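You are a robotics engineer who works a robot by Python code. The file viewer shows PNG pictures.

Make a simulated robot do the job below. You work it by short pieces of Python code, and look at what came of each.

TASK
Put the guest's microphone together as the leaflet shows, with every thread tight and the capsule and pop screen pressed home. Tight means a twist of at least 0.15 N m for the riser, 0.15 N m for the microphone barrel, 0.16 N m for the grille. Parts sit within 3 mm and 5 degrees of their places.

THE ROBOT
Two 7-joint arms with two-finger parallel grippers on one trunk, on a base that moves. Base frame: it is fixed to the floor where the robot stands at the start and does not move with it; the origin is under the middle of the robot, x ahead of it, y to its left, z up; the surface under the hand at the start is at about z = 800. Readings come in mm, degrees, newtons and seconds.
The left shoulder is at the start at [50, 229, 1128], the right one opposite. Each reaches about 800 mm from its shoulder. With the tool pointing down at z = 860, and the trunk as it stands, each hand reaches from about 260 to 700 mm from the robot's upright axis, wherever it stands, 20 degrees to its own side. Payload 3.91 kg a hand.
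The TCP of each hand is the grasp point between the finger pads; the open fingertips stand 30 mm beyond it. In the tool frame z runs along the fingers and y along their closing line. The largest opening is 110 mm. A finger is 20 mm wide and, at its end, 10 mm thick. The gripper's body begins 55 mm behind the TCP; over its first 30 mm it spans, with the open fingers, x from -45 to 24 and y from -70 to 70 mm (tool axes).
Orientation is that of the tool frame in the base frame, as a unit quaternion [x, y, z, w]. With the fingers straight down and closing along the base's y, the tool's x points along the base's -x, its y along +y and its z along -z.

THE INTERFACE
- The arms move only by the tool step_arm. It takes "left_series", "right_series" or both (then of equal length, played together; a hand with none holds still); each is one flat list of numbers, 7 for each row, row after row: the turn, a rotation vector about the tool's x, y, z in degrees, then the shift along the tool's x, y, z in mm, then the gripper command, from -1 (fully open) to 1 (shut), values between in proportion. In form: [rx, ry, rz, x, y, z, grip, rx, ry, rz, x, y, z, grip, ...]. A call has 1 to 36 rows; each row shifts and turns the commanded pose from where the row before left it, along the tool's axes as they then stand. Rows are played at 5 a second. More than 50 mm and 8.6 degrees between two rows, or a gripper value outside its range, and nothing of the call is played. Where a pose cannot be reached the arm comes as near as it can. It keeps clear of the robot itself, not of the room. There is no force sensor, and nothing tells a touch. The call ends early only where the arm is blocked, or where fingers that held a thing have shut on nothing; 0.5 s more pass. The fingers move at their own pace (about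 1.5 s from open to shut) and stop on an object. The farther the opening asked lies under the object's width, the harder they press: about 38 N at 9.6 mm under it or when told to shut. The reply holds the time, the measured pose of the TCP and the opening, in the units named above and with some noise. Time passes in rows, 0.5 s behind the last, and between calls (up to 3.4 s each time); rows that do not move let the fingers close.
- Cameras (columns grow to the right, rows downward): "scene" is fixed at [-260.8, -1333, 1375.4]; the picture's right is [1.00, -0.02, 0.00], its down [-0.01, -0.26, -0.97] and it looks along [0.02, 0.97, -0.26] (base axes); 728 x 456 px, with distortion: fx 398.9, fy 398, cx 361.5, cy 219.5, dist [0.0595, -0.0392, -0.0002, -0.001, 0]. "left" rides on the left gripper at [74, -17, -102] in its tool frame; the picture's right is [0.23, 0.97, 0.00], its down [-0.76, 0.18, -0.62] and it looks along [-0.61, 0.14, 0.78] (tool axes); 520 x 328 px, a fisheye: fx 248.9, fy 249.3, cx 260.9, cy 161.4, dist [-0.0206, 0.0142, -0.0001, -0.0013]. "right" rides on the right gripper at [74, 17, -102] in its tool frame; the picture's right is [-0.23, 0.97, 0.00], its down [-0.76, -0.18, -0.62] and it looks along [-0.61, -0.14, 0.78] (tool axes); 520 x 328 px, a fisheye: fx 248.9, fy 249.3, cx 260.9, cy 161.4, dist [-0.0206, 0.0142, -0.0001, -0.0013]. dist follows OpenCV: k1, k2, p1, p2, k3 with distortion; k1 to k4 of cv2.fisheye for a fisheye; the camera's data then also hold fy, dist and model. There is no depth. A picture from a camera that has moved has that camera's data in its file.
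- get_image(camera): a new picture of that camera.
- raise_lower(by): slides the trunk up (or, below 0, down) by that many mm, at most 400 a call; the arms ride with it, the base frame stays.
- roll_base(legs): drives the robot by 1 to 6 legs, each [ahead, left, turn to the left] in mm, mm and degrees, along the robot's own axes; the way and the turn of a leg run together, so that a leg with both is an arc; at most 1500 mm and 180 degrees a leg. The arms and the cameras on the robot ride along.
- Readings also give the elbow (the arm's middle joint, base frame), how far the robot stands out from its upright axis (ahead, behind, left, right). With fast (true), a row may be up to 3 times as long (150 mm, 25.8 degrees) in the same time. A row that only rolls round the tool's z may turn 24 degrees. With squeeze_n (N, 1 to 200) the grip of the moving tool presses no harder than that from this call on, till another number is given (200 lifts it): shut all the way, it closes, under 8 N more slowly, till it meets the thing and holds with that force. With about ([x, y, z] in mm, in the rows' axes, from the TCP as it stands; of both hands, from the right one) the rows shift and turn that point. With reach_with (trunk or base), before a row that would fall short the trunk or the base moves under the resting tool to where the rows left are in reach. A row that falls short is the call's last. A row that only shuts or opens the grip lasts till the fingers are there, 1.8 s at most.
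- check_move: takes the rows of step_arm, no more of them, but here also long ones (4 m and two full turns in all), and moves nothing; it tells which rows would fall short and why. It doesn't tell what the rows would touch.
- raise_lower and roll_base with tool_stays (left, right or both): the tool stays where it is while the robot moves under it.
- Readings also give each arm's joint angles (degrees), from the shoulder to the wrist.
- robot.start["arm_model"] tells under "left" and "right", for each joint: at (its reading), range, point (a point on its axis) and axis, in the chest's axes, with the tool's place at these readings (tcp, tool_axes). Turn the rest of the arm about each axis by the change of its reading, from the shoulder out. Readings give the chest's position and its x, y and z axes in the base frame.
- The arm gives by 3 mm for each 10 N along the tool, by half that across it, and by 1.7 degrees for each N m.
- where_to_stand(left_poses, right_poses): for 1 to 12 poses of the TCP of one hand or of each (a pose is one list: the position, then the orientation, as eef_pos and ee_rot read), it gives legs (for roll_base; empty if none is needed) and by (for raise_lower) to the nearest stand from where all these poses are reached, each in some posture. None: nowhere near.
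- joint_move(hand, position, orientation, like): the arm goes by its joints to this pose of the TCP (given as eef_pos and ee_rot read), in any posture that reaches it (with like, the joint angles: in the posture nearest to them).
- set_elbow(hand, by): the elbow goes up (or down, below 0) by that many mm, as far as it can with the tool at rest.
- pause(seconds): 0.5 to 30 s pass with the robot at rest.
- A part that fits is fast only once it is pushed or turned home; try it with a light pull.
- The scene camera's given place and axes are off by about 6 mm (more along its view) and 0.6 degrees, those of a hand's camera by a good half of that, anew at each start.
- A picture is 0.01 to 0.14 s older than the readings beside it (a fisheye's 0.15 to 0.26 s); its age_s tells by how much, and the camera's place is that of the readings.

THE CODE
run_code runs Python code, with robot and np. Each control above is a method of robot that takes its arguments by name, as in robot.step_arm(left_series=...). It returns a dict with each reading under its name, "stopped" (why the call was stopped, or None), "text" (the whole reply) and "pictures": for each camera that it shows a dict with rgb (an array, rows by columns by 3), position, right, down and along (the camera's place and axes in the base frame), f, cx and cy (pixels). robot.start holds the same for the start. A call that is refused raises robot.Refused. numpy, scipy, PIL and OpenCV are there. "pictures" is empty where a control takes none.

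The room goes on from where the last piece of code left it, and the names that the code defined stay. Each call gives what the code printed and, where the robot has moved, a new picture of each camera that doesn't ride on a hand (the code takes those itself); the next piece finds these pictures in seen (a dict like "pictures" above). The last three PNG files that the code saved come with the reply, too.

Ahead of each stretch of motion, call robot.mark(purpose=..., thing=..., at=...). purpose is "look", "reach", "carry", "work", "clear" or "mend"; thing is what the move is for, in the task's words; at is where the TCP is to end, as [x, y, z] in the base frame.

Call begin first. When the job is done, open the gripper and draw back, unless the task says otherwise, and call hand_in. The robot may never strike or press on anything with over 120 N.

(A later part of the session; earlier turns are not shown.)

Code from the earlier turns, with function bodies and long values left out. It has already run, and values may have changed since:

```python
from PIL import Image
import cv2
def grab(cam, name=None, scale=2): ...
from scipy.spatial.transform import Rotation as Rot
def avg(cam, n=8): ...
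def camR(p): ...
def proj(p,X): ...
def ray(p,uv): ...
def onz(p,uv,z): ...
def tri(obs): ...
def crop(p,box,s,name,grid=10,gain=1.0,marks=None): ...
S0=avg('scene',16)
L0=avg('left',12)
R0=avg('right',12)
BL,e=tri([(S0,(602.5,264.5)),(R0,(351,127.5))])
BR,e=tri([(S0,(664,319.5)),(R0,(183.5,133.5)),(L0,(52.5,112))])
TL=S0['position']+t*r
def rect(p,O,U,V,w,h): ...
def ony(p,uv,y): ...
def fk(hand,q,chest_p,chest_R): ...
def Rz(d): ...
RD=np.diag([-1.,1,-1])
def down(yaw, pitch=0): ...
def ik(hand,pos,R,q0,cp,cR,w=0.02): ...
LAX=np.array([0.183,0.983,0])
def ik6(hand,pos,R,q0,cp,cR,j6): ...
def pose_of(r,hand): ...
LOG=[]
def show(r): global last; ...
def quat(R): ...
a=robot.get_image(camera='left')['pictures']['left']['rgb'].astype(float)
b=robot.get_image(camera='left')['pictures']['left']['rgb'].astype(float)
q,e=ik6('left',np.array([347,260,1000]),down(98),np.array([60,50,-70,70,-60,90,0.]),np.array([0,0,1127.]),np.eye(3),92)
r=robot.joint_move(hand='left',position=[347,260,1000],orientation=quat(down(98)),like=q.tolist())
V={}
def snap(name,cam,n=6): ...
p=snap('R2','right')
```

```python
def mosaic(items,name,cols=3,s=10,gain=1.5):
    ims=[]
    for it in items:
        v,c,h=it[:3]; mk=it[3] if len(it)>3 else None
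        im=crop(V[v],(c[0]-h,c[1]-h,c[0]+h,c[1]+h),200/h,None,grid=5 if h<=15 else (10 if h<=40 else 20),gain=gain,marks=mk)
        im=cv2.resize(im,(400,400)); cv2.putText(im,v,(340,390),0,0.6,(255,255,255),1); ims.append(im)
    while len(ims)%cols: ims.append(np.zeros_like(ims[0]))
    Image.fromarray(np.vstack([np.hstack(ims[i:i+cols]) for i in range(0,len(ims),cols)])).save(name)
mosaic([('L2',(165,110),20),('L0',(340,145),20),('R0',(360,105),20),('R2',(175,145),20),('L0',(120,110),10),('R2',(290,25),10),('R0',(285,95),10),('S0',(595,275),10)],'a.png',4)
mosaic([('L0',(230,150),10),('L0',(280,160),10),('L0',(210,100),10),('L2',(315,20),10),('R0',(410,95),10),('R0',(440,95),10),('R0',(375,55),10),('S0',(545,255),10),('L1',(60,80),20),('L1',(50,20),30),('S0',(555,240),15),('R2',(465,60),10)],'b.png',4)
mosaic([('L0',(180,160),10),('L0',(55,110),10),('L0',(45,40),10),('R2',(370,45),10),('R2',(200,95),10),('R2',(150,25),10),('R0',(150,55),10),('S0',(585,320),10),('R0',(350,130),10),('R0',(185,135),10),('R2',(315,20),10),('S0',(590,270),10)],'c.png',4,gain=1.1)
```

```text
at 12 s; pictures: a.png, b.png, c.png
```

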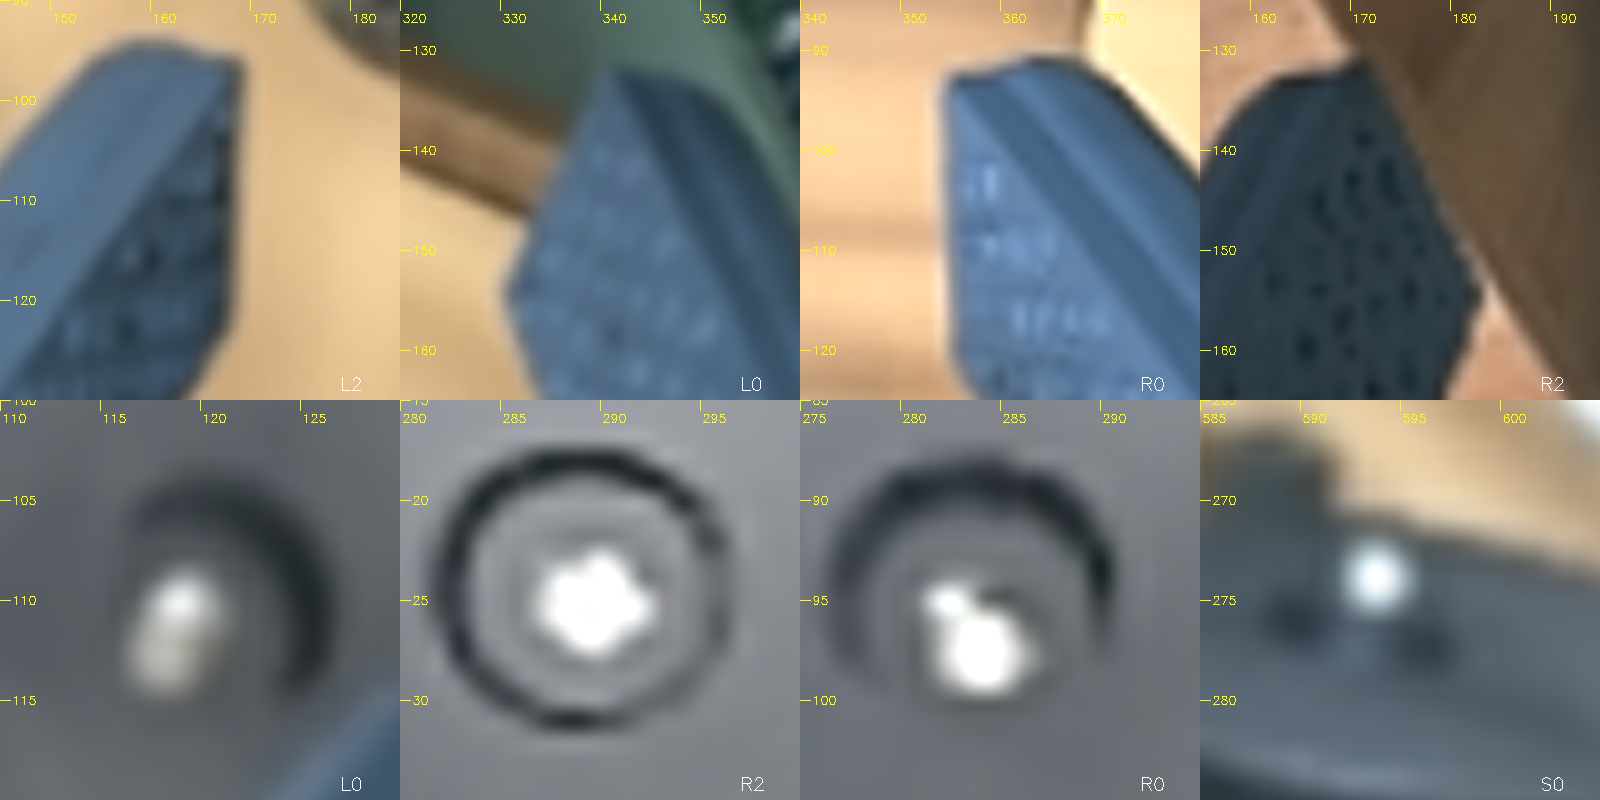

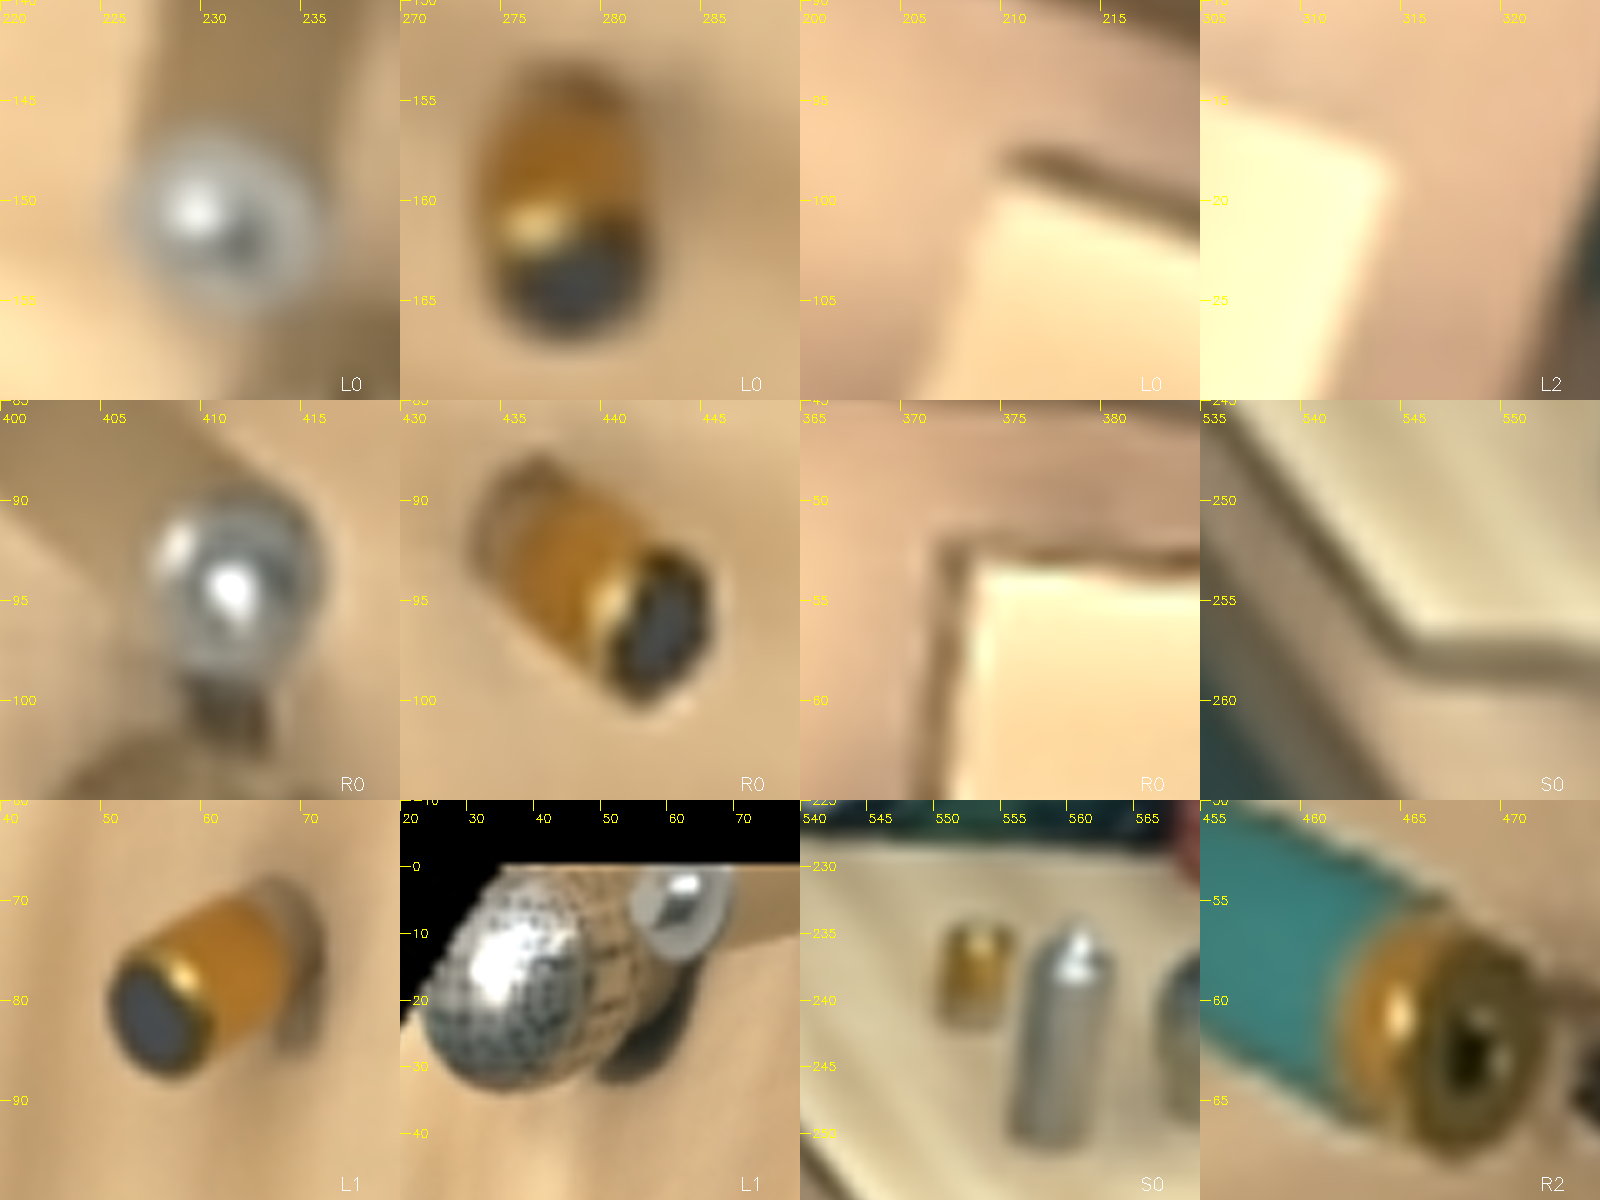

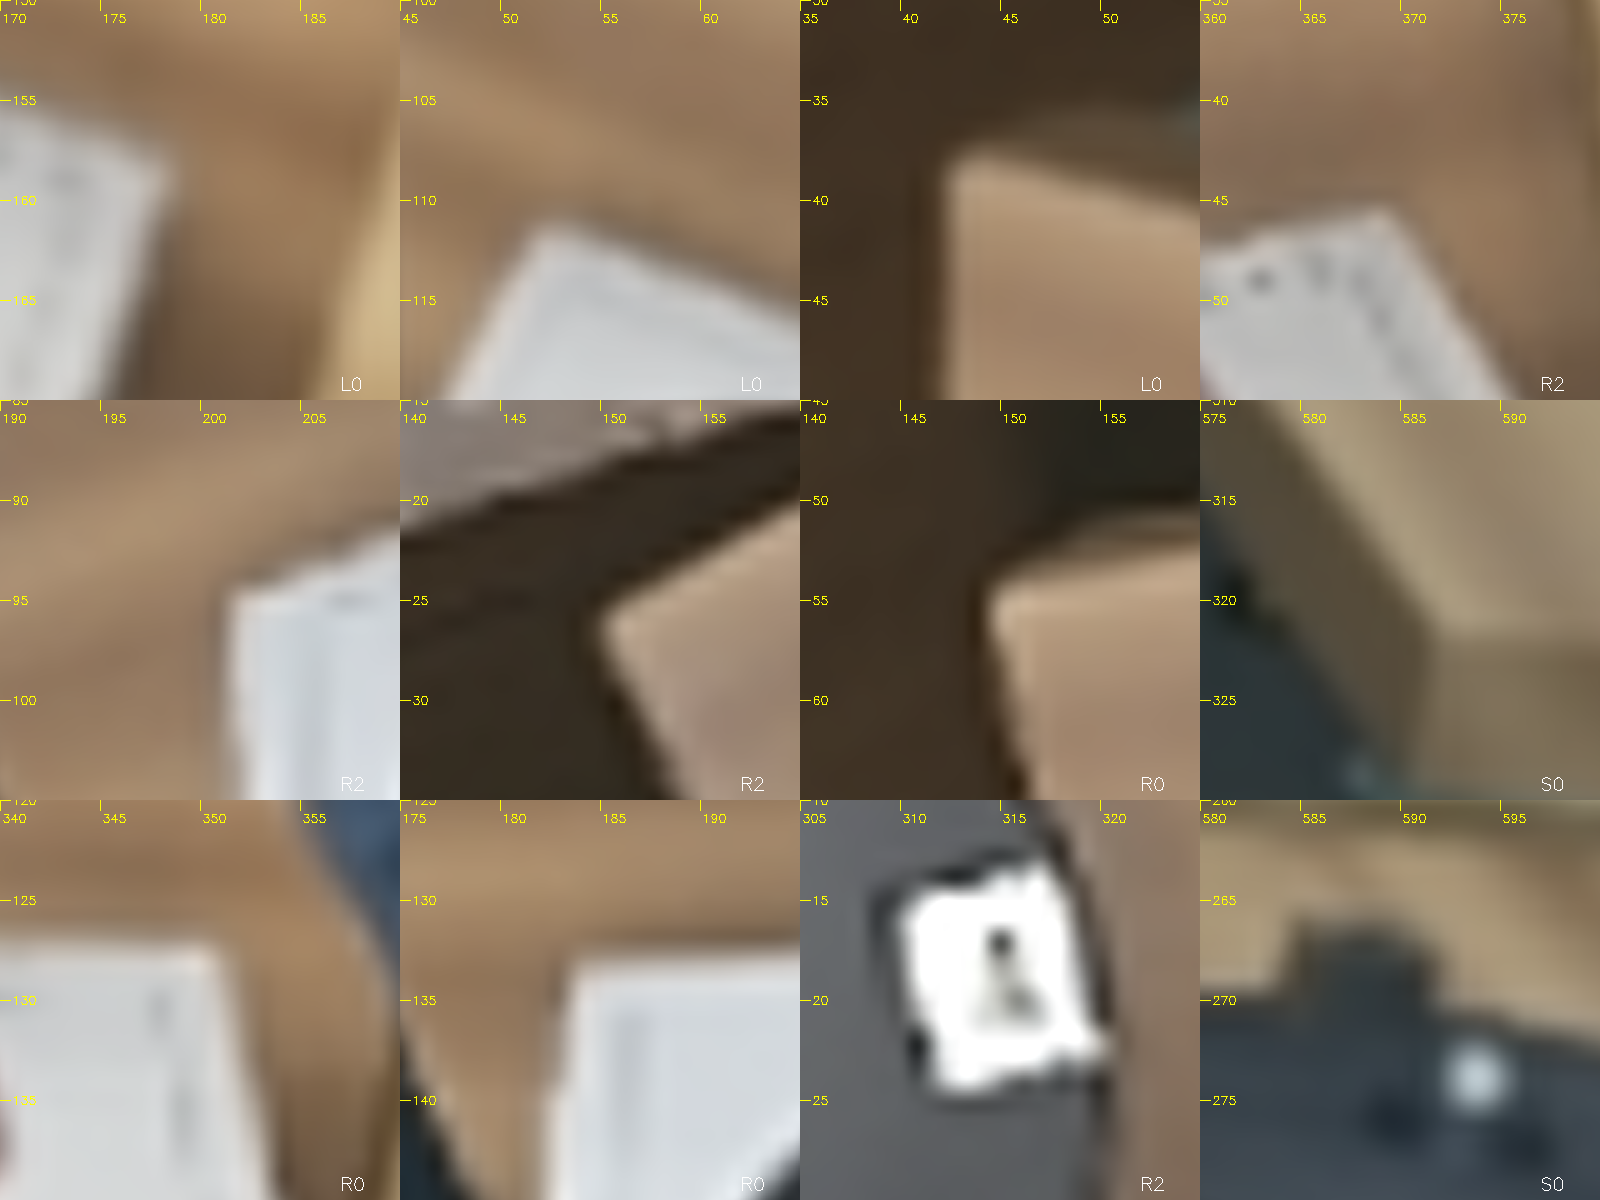

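```python
from scipy.sparse import lil_matrix
def _orth(M):
    u,s,vt=np.linalg.svd(np.array(M,float)); return u@vt
MNT={'left':(np.array([74,-17.3,-102.]),_orth([[0.228,0.9737,0],[-0.7614,0.1783,-0.6233],[-0.6069,0.1421,0.782]])),
     'right':(np.array([74,17.3,-102.]),_orth([[-0.228,0.9737,0],[-0.7614,-0.1783,-0.6233],[-0.6069,-0.1421,0.782]]))}
def tool_of(p):
    c,M=MNT[p['cam']]; R=camR(p).T@M; return p['position']-R@c,R
def ypr(R): return Rot.from_matrix(R@RD).as_euler('ZYX',degrees=True)
PAR={};PRI={};OBS={}
def par(n,v,s):
    v=np.atleast_1d(np.array(v,float)); PAR[n]=v.copy(); PRI[n]=(v,np.ones_like(v)*s)
par('m_left',np.zeros(6),np.array([2.5]*3+[.3]*3));par('m_right',np.zeros(6),np.array([2.5]*3+[.3]*3));par('m_scene',np.zeros(6),np.array([5,5,10]+[.5]*3))
VS=np.array([.7]*3+[.07]*3)
def cam(v,P=None):
    P=P or PAR; p=V[v]; q=dict(p); R=camR(p); m=P['m_'+p['cam']]
    if 'v_'+v in P: m=m+P['v_'+v]
    q['position']=p['position']+R.T@m[:3]
    R2=Rot.from_rotvec(np.radians(m[3:])).as_matrix()@R
    q['right'],q['down'],q['along']=R2; return q
def rays(p,uv):
    uv=np.atleast_2d(np.array(uv,float)); d=p['dist']
    if p['model']=='fisheye':
        x=(uv[:,0]-p['cx'])/p['f'];y=(uv[:,1]-p['cy'])/p['fy'];thd=np.maximum(np.hypot(x,y),1e-9);th=thd
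        for i in range(8): th=thd/(1+d[0]*th**2+d[1]*th**4+d[2]*th**6+d[3]*th**8)
        c=np.stack([x/thd*np.sin(th),y/thd*np.sin(th),np.cos(th)],1)
        return c@camR(p)
    return np.array([ray(p,u) for u in uv])
def deps(v):
    if V[v]['cam']!='scene' and 'v_'+v not in PAR: par('v_'+v,np.zeros(6),VS)
    return ['m_'+V[v]['cam']]+(['v_'+v] if V[v]['cam']!='scene' else [])
def ob(key,v,names,fX,uv,s=0.4):
    uv=np.array(uv,float)
    OBS[(key,v)]=(deps(v)+names,lambda P:((proj(cam(v,P),fX(P))-uv)/s).ravel(),s)
def pt(n,lst,s=0.4):
    if n not in PAR: par(n,tri([(cam(v),uv) for v,uv in lst])[0],100)
    for v,uv in lst: ob(n,v,[n],lambda P,n=n:P[n],uv,s)
def ax(o,zn,lst,s=0.4):
    for v,uv in lst: ob(o+':'+zn,v,[o,zn],lambda P:np.r_[P[o],P[zn]],uv,s)
def solve(it=6,verbose=1.0):
    names=list(PAR); off={};n=0
    for k in names: off[k]=n;n+=len(PAR[k])
    for _ in range(it):
        H=np.zeros((n,n));g=np.zeros(n)
        for k in names:
            i=np.arange(off[k],off[k]+len(PAR[k]));H[i,i]+=1/PRI[k][1]**2;g[i]+=(PAR[k]-PRI[k][0])/PRI[k][1]**2
        for key,(dp,f,s) in OBS.items():
            r0=f(PAR);J=[];I=[]
            for k in dict.fromkeys(dp):
                for j in range(len(PAR[k])):
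                    PAR[k][j]+=1e-3;J.append((f(PAR)-r0)/1e-3);PAR[k][j]-=1e-3;I.append(off[k]+j)
            J=np.array(J);w=1/(1+(r0/2.5)**2)
            H[np.ix_(I,I)]+=(J*w)@J.T;g[I]+=(J*w)@r0
        d=np.linalg.solve(H,-g)
        for k in names: PAR[k]+=d[off[k]:off[k]+len(PAR[k])]
    sd=np.sqrt(np.diag(np.linalg.inv(H)))
    global SD; SD={k:sd[off[k]:off[k]+len(PAR[k])] for k in names}
    for key,(dp,f,s) in OBS.items():
        r=f(PAR)*s
        if np.sqrt(np.mean(r**2))>verbose: print('  res',key,r if len(r)<=8 else (round(r.mean(),2),round(r.std(),2)))
def pp(*names):
    for k in names: print(k,PAR[k],'+-',SD[k])
pt('desk_c',[('L0',(42.3,37.4)),('R0',(149.3,54.3)),('R2',(149.8,25.8)),('S0',(586.8,321.7))])
pt('leaf_l',[('L0',(179,157.7)),('R0',(351,127.3)),('R2',(369.5,45.3)),('S0',(602.5,264.5))],0.5)
pt('leaf_r',[('L0',(52,110.7)),('R0',(183.6,133)),('R2',(201.3,94.7)),('S0',(664,319.5))],0.5)
pt('tray_c',[('L0',(210,98.8)),('L2',(314.9,17.9)),('R0',(373.6,53.2)),('S0',(545.8,256.7))])
par('riser',[580,230],50);par('riser_z1',876,30);par('riser_z2',884,30)
ax('riser','riser_z1',[('L0',(231.2,151.2)),('R0',(411.8,94.2)),('L2',(244.2,71.5)),('L1',(61.8,5.0)),('S0',(560.4,237.3))])
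ax('riser','riser_z2',[('L2',(243.6,73.8)),('S0',(561,234.6))],0.6)
pt('caps_t',[('L0',(278.4,164.2)),('R0',(442.9,96.3)),('L2',(219.3,140.1)),('L1',(55.4,81.9)),('S0',(553.6,234.8))])
pt('grille_c',[('S0',(573.3,242)),('R0',(413,114.3)),('L0',(237.7,169)),('L2',(191.6,80.9))],0.6)
par('base',[560,-47],50);par('stud_z',832,30)
ax('base','stud_z',[('L0',(118.2,112.8)),('R0',(284,97.6)),('R2',(289.6,25.3)),('S0',(594,273))],0.5)
pt('sock',[('R0',(309.3,97.2)),('R2',(315,18.8)),('S0',(588.3,266.8))],0.5)
pt('barrel_t',[('L2',(98.5,137.8)),('R2',(468.7,62.4)),('S0',(597.2,221.5))],0.6)
par('fing',[10,55,30],np.array([.3,.5,.5]))
def fing_obs(v,uvs,op=None):
    t,R=tool_of(V[v])
    def fX(P):
        w,h,z=P['fing']
        if op is not None: h=h-55+op/2
        return np.array([[w,-h,z],[-w,-h,z],[w,h,z],[-w,h,z]])@R.T+t
    uv=np.array(uvs,float)
    OBS[('fing',v)]=(['m_'+V[v]['cam'],'fing'],lambda P:((proj(cam(v,{k:P[k] for k in ('m_left','m_right')}),fX(P))-uv)/0.5).ravel(),0.5)
fing_obs('L0',[(169.4,96),(168.6,122.3),(340.9,131),(330.2,154.3)])
fing_obs('R0',[(171.6,130.8),(183.3,154.3),(354.2,92.5),(355,120.5)])
solve(verbose=0.5); pp(*PAR)
```

```text
res ('riser:riser_z1', 'L1') [ 0.17 -0.82]
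m_left [ 3.46  0.45 -4.37 -0.25 -0.11 -0.04] +- [0.45 0.52 1.05 0.15 0.13 0.1 ]
m_right [-0.47 -1.1   5.75  0.09  0.19 -0.22] +- [0.43 0.51 1.02 0.16 0.13 0.09]
m_scene [-1.4   1.    6.53 -0.    0.25 -0.14] +- [4.18 4.43 7.53 0.17 0.14 0.3 ]
desk_c [ 389.   -313.76  796.22] +- [1.26 1.58 2.23]
v_L0 [ 0.48 -0.31 -0.11 -0.03 -0.04  0.03] +- [0.64 0.65 0.67 0.07 0.07 0.07]
v_R0 [ 0.03  0.02 -0.02 -0.01  0.01 -0.04] +- [0.62 0.62 0.63 0.06 0.06 0.06]
v_R2 [0.05 0.03 0.18 0.01 0.   0.01] +- [0.63 0.63 0.64 0.06 0.06 0.06]
leaf_l [684.61 104.33 801.62] +- [1.66 1.19 2.6 ]
leaf_r [ 605.58 -311.65  799.94] +- [1.65 1.71 2.6 ]
tray_c [497.7  167.65 810.78] +- [0.83 0.78 1.85]
v_L2 [-0.23  1.38  0.24  0.08  0.01  0.02] +- [0.65 0.58 0.64 0.07 0.07 0.07]
riser [581.36 235.27] +- [0.83 0.82]
riser_z1 [870.48] +- [1.69]
riser_z2 [879.71] +- [2.42]
v_L1 [ 0.46 -1.54 -0.67 -0.07  0.02 -0.08] +- [0.66 0.61 0.65 0.07 0.07 0.07]
caps_t [613.08 351.12 842.86] +- [1.1  1.25 2.01]
grille_c [650.69 259.96 842.61] +- [1.41 1.31 2.7 ]
base [558.98 -48.26] +- [1.23 0.98]
stud_z [831.58] +- [2.31]
sock [569.33   5.48 832.22] +- [1.35 1.09 2.69]
barrel_t [765.61 308.01 915.02] +- [3.06 2.88 3.72]
fing [ 9.61 55.79 29.92] +- [0.13 0.35 0.48]
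at 12 s; pictures: none, as the robot has not moved
```

```python
def Rof(w): return Rot.from_euler('ZYX',[w[3],-w[4],w[5]],degrees=True).as_matrix()@RD
def wof(t,R,op,yaw0=0):
    e=ypr(R); y=e[0]+360*round((yaw0-e[0])/360); return np.r_[t,y,-e[1],e[2],op]
CMD={}
for h,v in (('left','L2'),('right','R2')):
    a=wof(*tool_of(V[v]),110); b=wof(*pose_of(last,h),110); print(a,b); CMD[h]=(a+b)/2
def plan(w0,wps,v=40,wr=8.3,sm=3,n=None):
    W=np.array([w0]+[np.array(w,float) for w in wps]); vs=np.broadcast_to(v,len(wps))
    d=[max(np.linalg.norm(b[:3]-a[:3])/vv,np.linalg.norm(b[3:6]-a[3:6])/wr,1e-3) for a,b,vv in zip(W[:-1],W[1:],vs)]
    T=np.r_[0,np.cumsum(d)]
    m=int(np.ceil(T[-1]-1e-6)) if n is None else n-(sm-1)
    ts=np.linspace(0,T[-1],m+1)
    X=np.stack([np.interp(ts,T,W[:,k]) for k in range(7)],1)
    X=np.vstack([[X[0]]*(sm-1),X,[X[-1]]*(sm-1)]) if sm>1 else X
    X=np.array([X[i:i+sm].mean(0) for i in range(len(X)-sm+1)])
    return X
def rows(X):
    out=[]
    for a,b in zip(X[:-1],X[1:]):
        Ra=Rof(a); rv=Rot.from_matrix(Ra.T@Rof(b)).as_rotvec(degrees=True)
        out+=list(rv)+list(Ra.T@(b[:3]-a[:3]))+[float(np.clip(1-2*b[6]/110,-1,1))]
    return [float(np.round(x,5)) for x in out]
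HIST=[]
def play(Xs,check=False,quiet=False,**kw):
    args={h+'_series':rows(X) for h,X in Xs.items()}
    if check:
        print({h:len(X)-1 for h,X in Xs.items()},robot.check_move(**args)['text']); return
    r=robot.step_arm(**args,**kw)
    for h,X in Xs.items(): CMD[h]=X[-1].copy()
    after(r,quiet); return r
def after(r,quiet=False):
    global last
    last=r; LOG.append({k:v for k,v in r.items() if k!='pictures'})
    extra={k:r[k] for k in r if k not in robot.start}
    print('t',r['t'],'stopped',r['stopped'],extra or '','chest',r['chest position'])
    for h in ('left','right'):
        b=wof(*pose_of(r,h),r[h+'_opening'],CMD[h][3])
        p=robot.get_image(camera=h)['pictures'][h]; p['cam']=h; a=wof(*tool_of(p),b[6],CMD[h][3])
        HIST.append((h,r['t'],CMD[h].copy(),b,a))
        if not quiet or h=='left':
            print(' ',h,'cmd',CMD[h],'\n     read-cmd',(b-CMD[h])[:6],'cam-cmd',(a-CMD[h])[:6],'open',b[6],'\n     q',r[h+'_joint angles'],'elb',r[h+'_elbow'],'l',round(LAX@r[h+'_elbow']))
        else: print('  right cam-cmd',(a-CMD[h])[:6])
def go(left=None,right=None,check=False,v=40,wr=8.3,sm=3,quiet=False,**kw):
    Ws={h:w for h,w in (('left',left),('right',right)) if w is not None}
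    n=max(len(plan(CMD[h],w,v,wr,sm))-1 for h,w in Ws.items())
    return play({h:plan(CMD[h],w,v,wr,sm,n) for h,w in Ws.items()},check,quiet,**kw)
def chest(): return np.array(last['chest position']),np.array(last['chest axes']).T
def holdpose(az,pitch,rho,ztop,op=0):
    R=down(az,pitch); c=np.r_[PAR['base']-rho*np.array([np.cos(np.radians(az)),np.sin(np.radians(az))]),ztop]
    return np.r_[c-R@np.array([-10,0,30]),az,pitch,0,op]
for az in (30,45,60):
    w=holdpose(az,68,56,818)
    for j6 in (10,35,60):
        q,e=ik6('right',w[:3],Rof(w),np.array([10,30,-30,100,-60,40,-60.]),*chest(),j6)
        print(az,w[:3],np.round(q),round(e,1),np.round(fk('right',q,*chest())[2][3]))
wR=holdpose(45,68,75,850)
go(left=[[581.4,235.3,930,170,0,0,50]],right=[[490,-125,1000,35,60,0,20],wR],check=True)
```

```text
[ 566.94  223.58 1038.97   81.81   -0.02   -0.01  110.  ] [ 568.1   225.4  1040.4    81.81   -0.      0.    110.  ]
[ 536.18 -102.63 1261.82  -16.42    0.03    0.06  110.  ] [ 537.9  -102.6  1261.7   -16.33   -0.11   -0.02  110.  ]
30 [483.15 -92.05 819.97] [ -1.  45. -48. 121.   0. -19.  29.] 1.0 [  94. -361.  936.]
30 [483.15 -92.05 819.97] [ -1.  45. -48. 121.   0. -18.  29.] 1.8 [  94. -361.  936.]
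30 [483.15 -92.05 819.97] [ -1.  45. -48. 121.   0. -18.  29.] 2.7 [  94. -361.  936.]
45 [ 497.06 -110.18  819.97] [ 32.  56. -79. 114.   0.  -2.  44.] 0.4 [ 173. -426. 1009.]
45 [ 497.06 -110.18  819.97] [ 32.  56. -79. 114.   0.  -2.  44.] 1.2 [ 173. -426. 1009.]
45 [ 497.06 -110.18  819.97] [ 32.  56. -79. 114.   1.  -1.  44.] 2.0 [ 173. -426. 1009.]
60 [ 515.2  -124.1   819.97] [  58.   54. -104.  103.   -0.   17.   52.] 0.2 [ 236. -437. 1059.]
60 [ 515.2  -124.1   819.97] [ 17.  47. -48. 103. -70.  35. 104.] 0.0 [ 157. -390.  959.]
60 [ 515.2  -124.1   819.97] [  0.  26. -17. 103. -93.  60. 109.] 0.0 [ 127. -293.  887.]
{'left': 16, 'right': 16} right hand would fall short: row 10 (row 10: joint 4 at its end (1 is at the shoulder); short by 16.0 mm and 5.0 degrees; another posture of the arm reaches the last pose; with reach_with the robot looks for a place from which the rows are in reach)
at 12 s; pictures: scene
```

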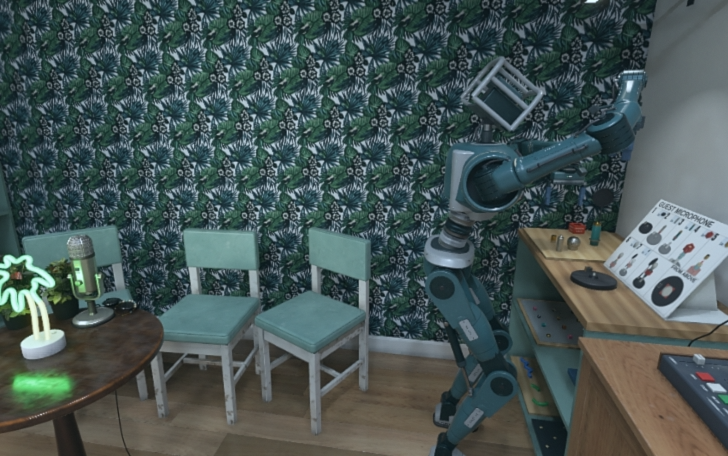

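```python
wR=holdpose(60,68,70,850); print(wR)
go(left=[[581.4,235.3,930,170,0,0,50]],right=[[530,-150,1010,45,45,0,30],wR],check=True)
go(left=[[581.4,235.3,930,170,0,0,50]],right=[wR],check=True)
```

```text
[ 508.2  -136.22  851.97   60.     68.      0.      0.  ]
{'left': 16, 'right': 16} every row is in reach
{'left': 15, 'right': 15} every row is in reach
at 12 s; pictures: scene
```

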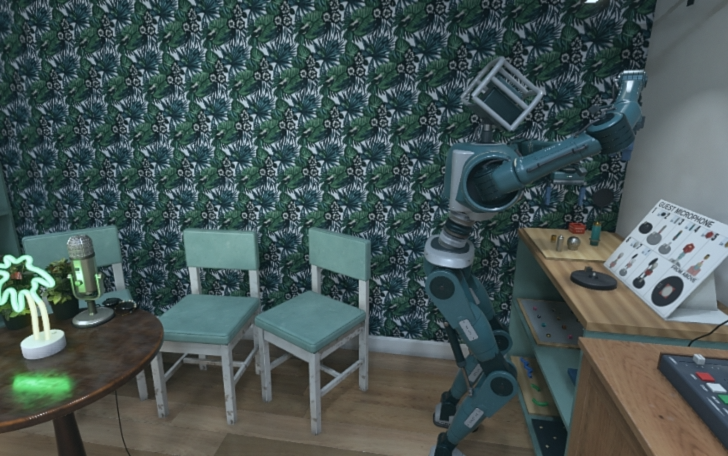

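```python
wR[6]=20
robot.mark(purpose='reach',thing='riser',at=[581.4,235.3,930])
go(left=[[581.4,235.3,930,170,0,0,50]],right=[wR])
snap('L3','left');snap('R3','right')
crop(V['L3'],(0,0,520,230),3,'a.png',grid=20);crop(V['R3'],(0,0,520,230),3,'b.png',grid=20)
print(proj(cam('L3'),np.r_[PAR['riser'],PAR['riser_z1']]),proj(cam('L3'),np.r_[PAR['riser'],PAR['riser_z2']]),proj(cam('R3'),np.r_[PAR['base'],PAR['stud_z']]))
```

```text
t 16.0 stopped None {"left joints allow a turn about the tool's z of": [230.0, -100.0], "right joints allow a turn about the tool's z of": [340.0, -30.0]} chest [161.1, 72.5, 1168.8]
  left cmd [581.4 235.3 930.  170.    0.    0.   50. ] 
     read-cmd [-0.4   0.2   0.7   0.13  0.11  0.01] cam-cmd [-0.46  0.37  1.77  0.25  0.07 -0.04] open 51.5 
     q [96.8, 68.6, -107.6, 125.7, -94.6, 79.4, 63.8] elb [481.4, 513.0, 1178.6] l 592
  right cmd [ 508.2  -136.22  851.97   60.     68.      0.     20.  ] 
     read-cmd [ 1.9  -0.68 -0.67  0.08 -0.15 -0.04] cam-cmd [-0.46  0.1   0.51  0.26 -0.21 -0.29] open 19.3 
     q [80.9, 53.5, -128.6, 107.7, -144.5, -20.9, -155.4] elb [261.0, -445.3, 1125.8] l -390
[256.33 103.62] [256.13 109.15] [266.61 101.27]
at 16 s; pictures: scene, a.png, b.png
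```

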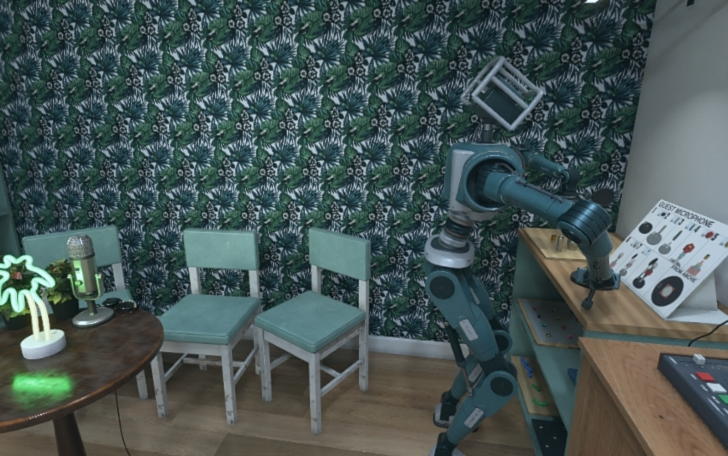

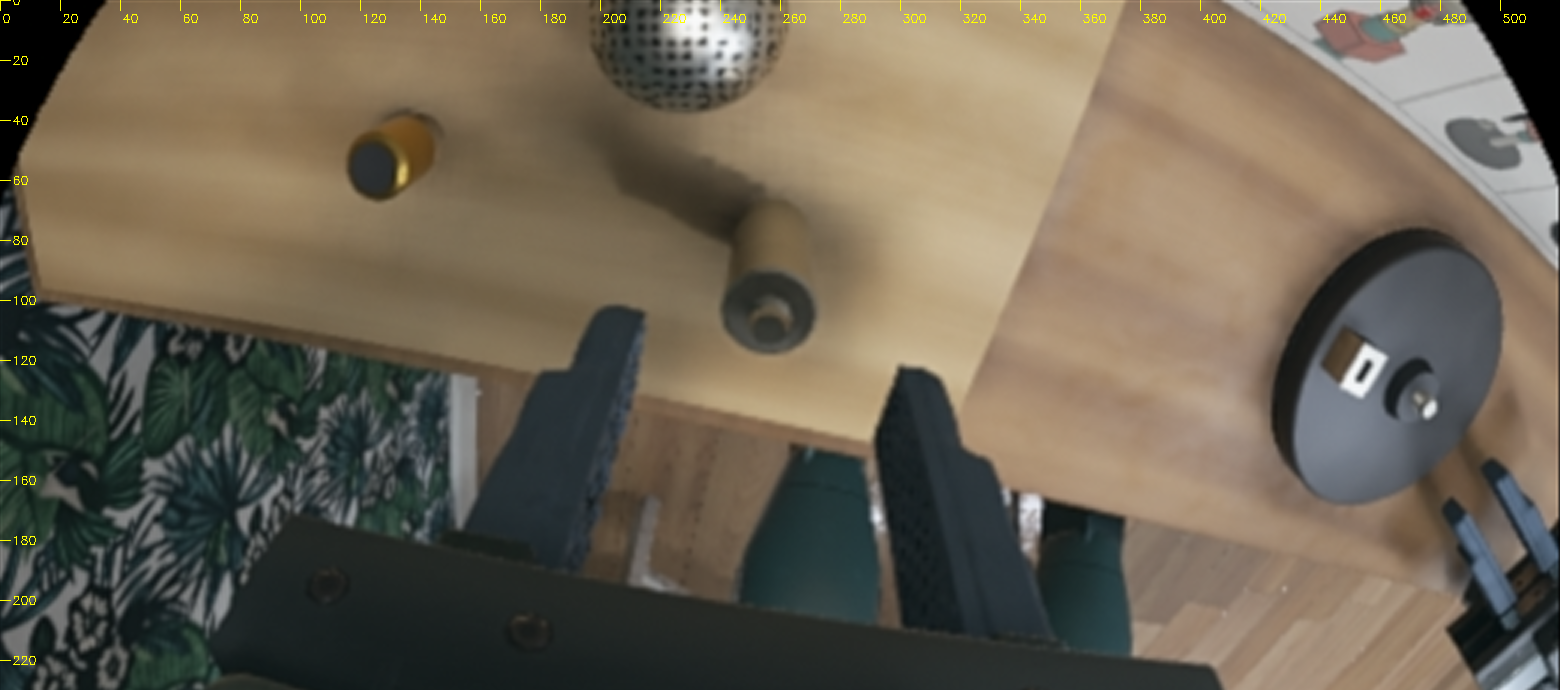

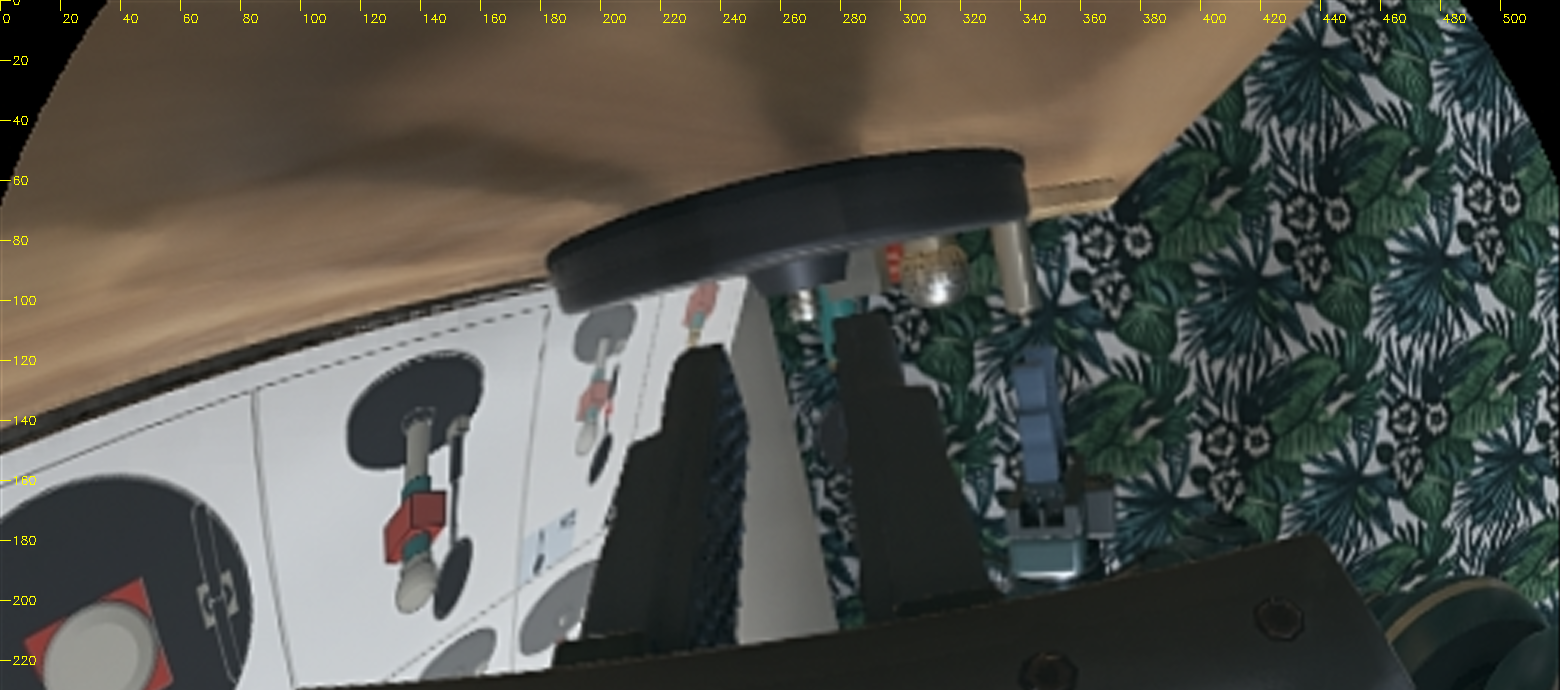

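```python
from scipy.ndimage import map_coordinates, gaussian_filter1d
def circ(c,z,r,a):
    a=np.radians(a); return np.stack([c[0]+r*np.cos(a),c[1]+r*np.sin(a),np.full(len(a),float(np.ravel(z)[0]))],1)
def edge_search(p,uv,nrm,rng=2.5,thr=4):
    s=np.arange(-rng-1,rng+1.001,0.1); img=p['rgb'].astype(float); out=[];ok=[]
    for u,n in zip(uv,nrm):
        t=np.array([-n[1],n[0]]); prof=0
        for k in (-.7,0,.7):
            q=u+s[:,None]*n+k*t
            prof=prof+np.stack([map_coordinates(img[...,c],[q[:,1],q[:,0]],order=1) for c in range(3)],1)/3
        g=np.linalg.norm(gaussian_filter1d(prof,6,axis=0,order=1,mode='nearest'),axis=1)*10
        i=10+np.argmax(g[10:-10]); out.append(u+s[i]*n); ok.append(g[i]>thr and 10<i<len(s)-11)
    return np.array(out)[np.array(ok)]
EDG={}
def az_to(v,c): d=cam(v)['position'][:2]-c[:2]; return np.degrees(np.arctan2(d[1],d[0]))
def ob_circle(v,o,zn,rn,arcs=((-180,180),),n=24,rng=2.5,thr=4,shift=(0,0),s=0.6):
    # arcs measured from the side facing the camera
    p=cam(v); a0=az_to(v,PAR[o]); a=np.concatenate([np.linspace(x,y,max(3,int(n*(y-x)/360)),endpoint=(y-x<360)) for x,y in arcs])+a0
    uv=proj(p,circ(PAR[o],PAR[zn],PAR[rn],a)); t=proj(p,circ(PAR[o],PAR[zn],PAR[rn],a+.5))-uv
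    t/=np.linalg.norm(t,axis=1)[:,None]; E=edge_search(V[v],uv+shift,np.stack([-t[:,1],t[:,0]],1),rng,thr)
    EDG[(v,o,zn,rn)]=E
    def f(P):
        p=cam(v,P); aa=np.arange(0,361,3.); C=proj(p,circ(P[o],P[zn],P[rn],aa)); M=(C[1:]+C[:-1])/2
        i=np.argmin(((E[:,None]-M[None])**2).sum(2),1); d=C[i+1]-C[i]; e=E-C[i]
        return (d[:,0]*e[:,1]-d[:,1]*e[:,0])/np.linalg.norm(d,axis=1)/s
    if len(E): OBS[(o+':'+zn+':'+rn,v)]=(deps(v)+[o,zn,rn],f,s)
def ob_sil(v,o,rn,z0,z1,sides=(1,-1),n=6,rng=2.5,thr=4,shift=(0,0),s=0.6):
    p=cam(v); a0=az_to(v,PAR[o]); D=np.linalg.norm(p['position'][:2]-PAR[o][:2]); da=np.degrees(np.arccos(PAR[rn][0]/D)); Es=[];sg=[]
    for sd in sides:
        X=np.array([circ(PAR[o],z,PAR[rn],[a0+sd*da])[0] for z in np.linspace(z0,z1,n)])
        uv=proj(p,X); t=proj(p,X+[0,0,.5])-uv; t/=np.linalg.norm(t,axis=1)[:,None]
        E=edge_search(V[v],uv+shift,np.stack([-t[:,1],t[:,0]],1),rng,thr); Es+=list(E); sg+=[sd]*len(E)
    E=np.array(Es); sg=np.array(sg); EDG[(v,o,'sil',rn)]=E
    sc=p['f']/np.hypot(D,p['position'][2]-(z0+z1)/2)
    def f(P):
        p=cam(v,P); r=rays(p,E)[:,:2]; r/=np.linalg.norm(r,axis=1)[:,None]; d=P[o][:2]-p['position'][:2]
        return (sg*(r[:,0]*d[1]-r[:,1]*d[0])-P[rn][0])*sc/s
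    if len(E): OBS[(o+':sil:'+rn,v)]=(deps(v)+[o,rn],f,s)
def edges(v): return [E for k,E in EDG.items() if k[0]==v and len(E)]
crop(V['R3'],(175,40,355,125),8,'a.png',gain=1.8)
crop(V['L3'],(415,70,510,175),10,'b.png',gain=1.3)
mosaic([('L3',(255,95),35),('L3',(130,50),20),('L3',(210,115),20),('L3',(300,135),20),('R3',(240,130),20),('R3',(285,115),20)],'c.png',3,gain=1.8)
```

```text
at 16 s; pictures: a.png, b.png, c.png
```

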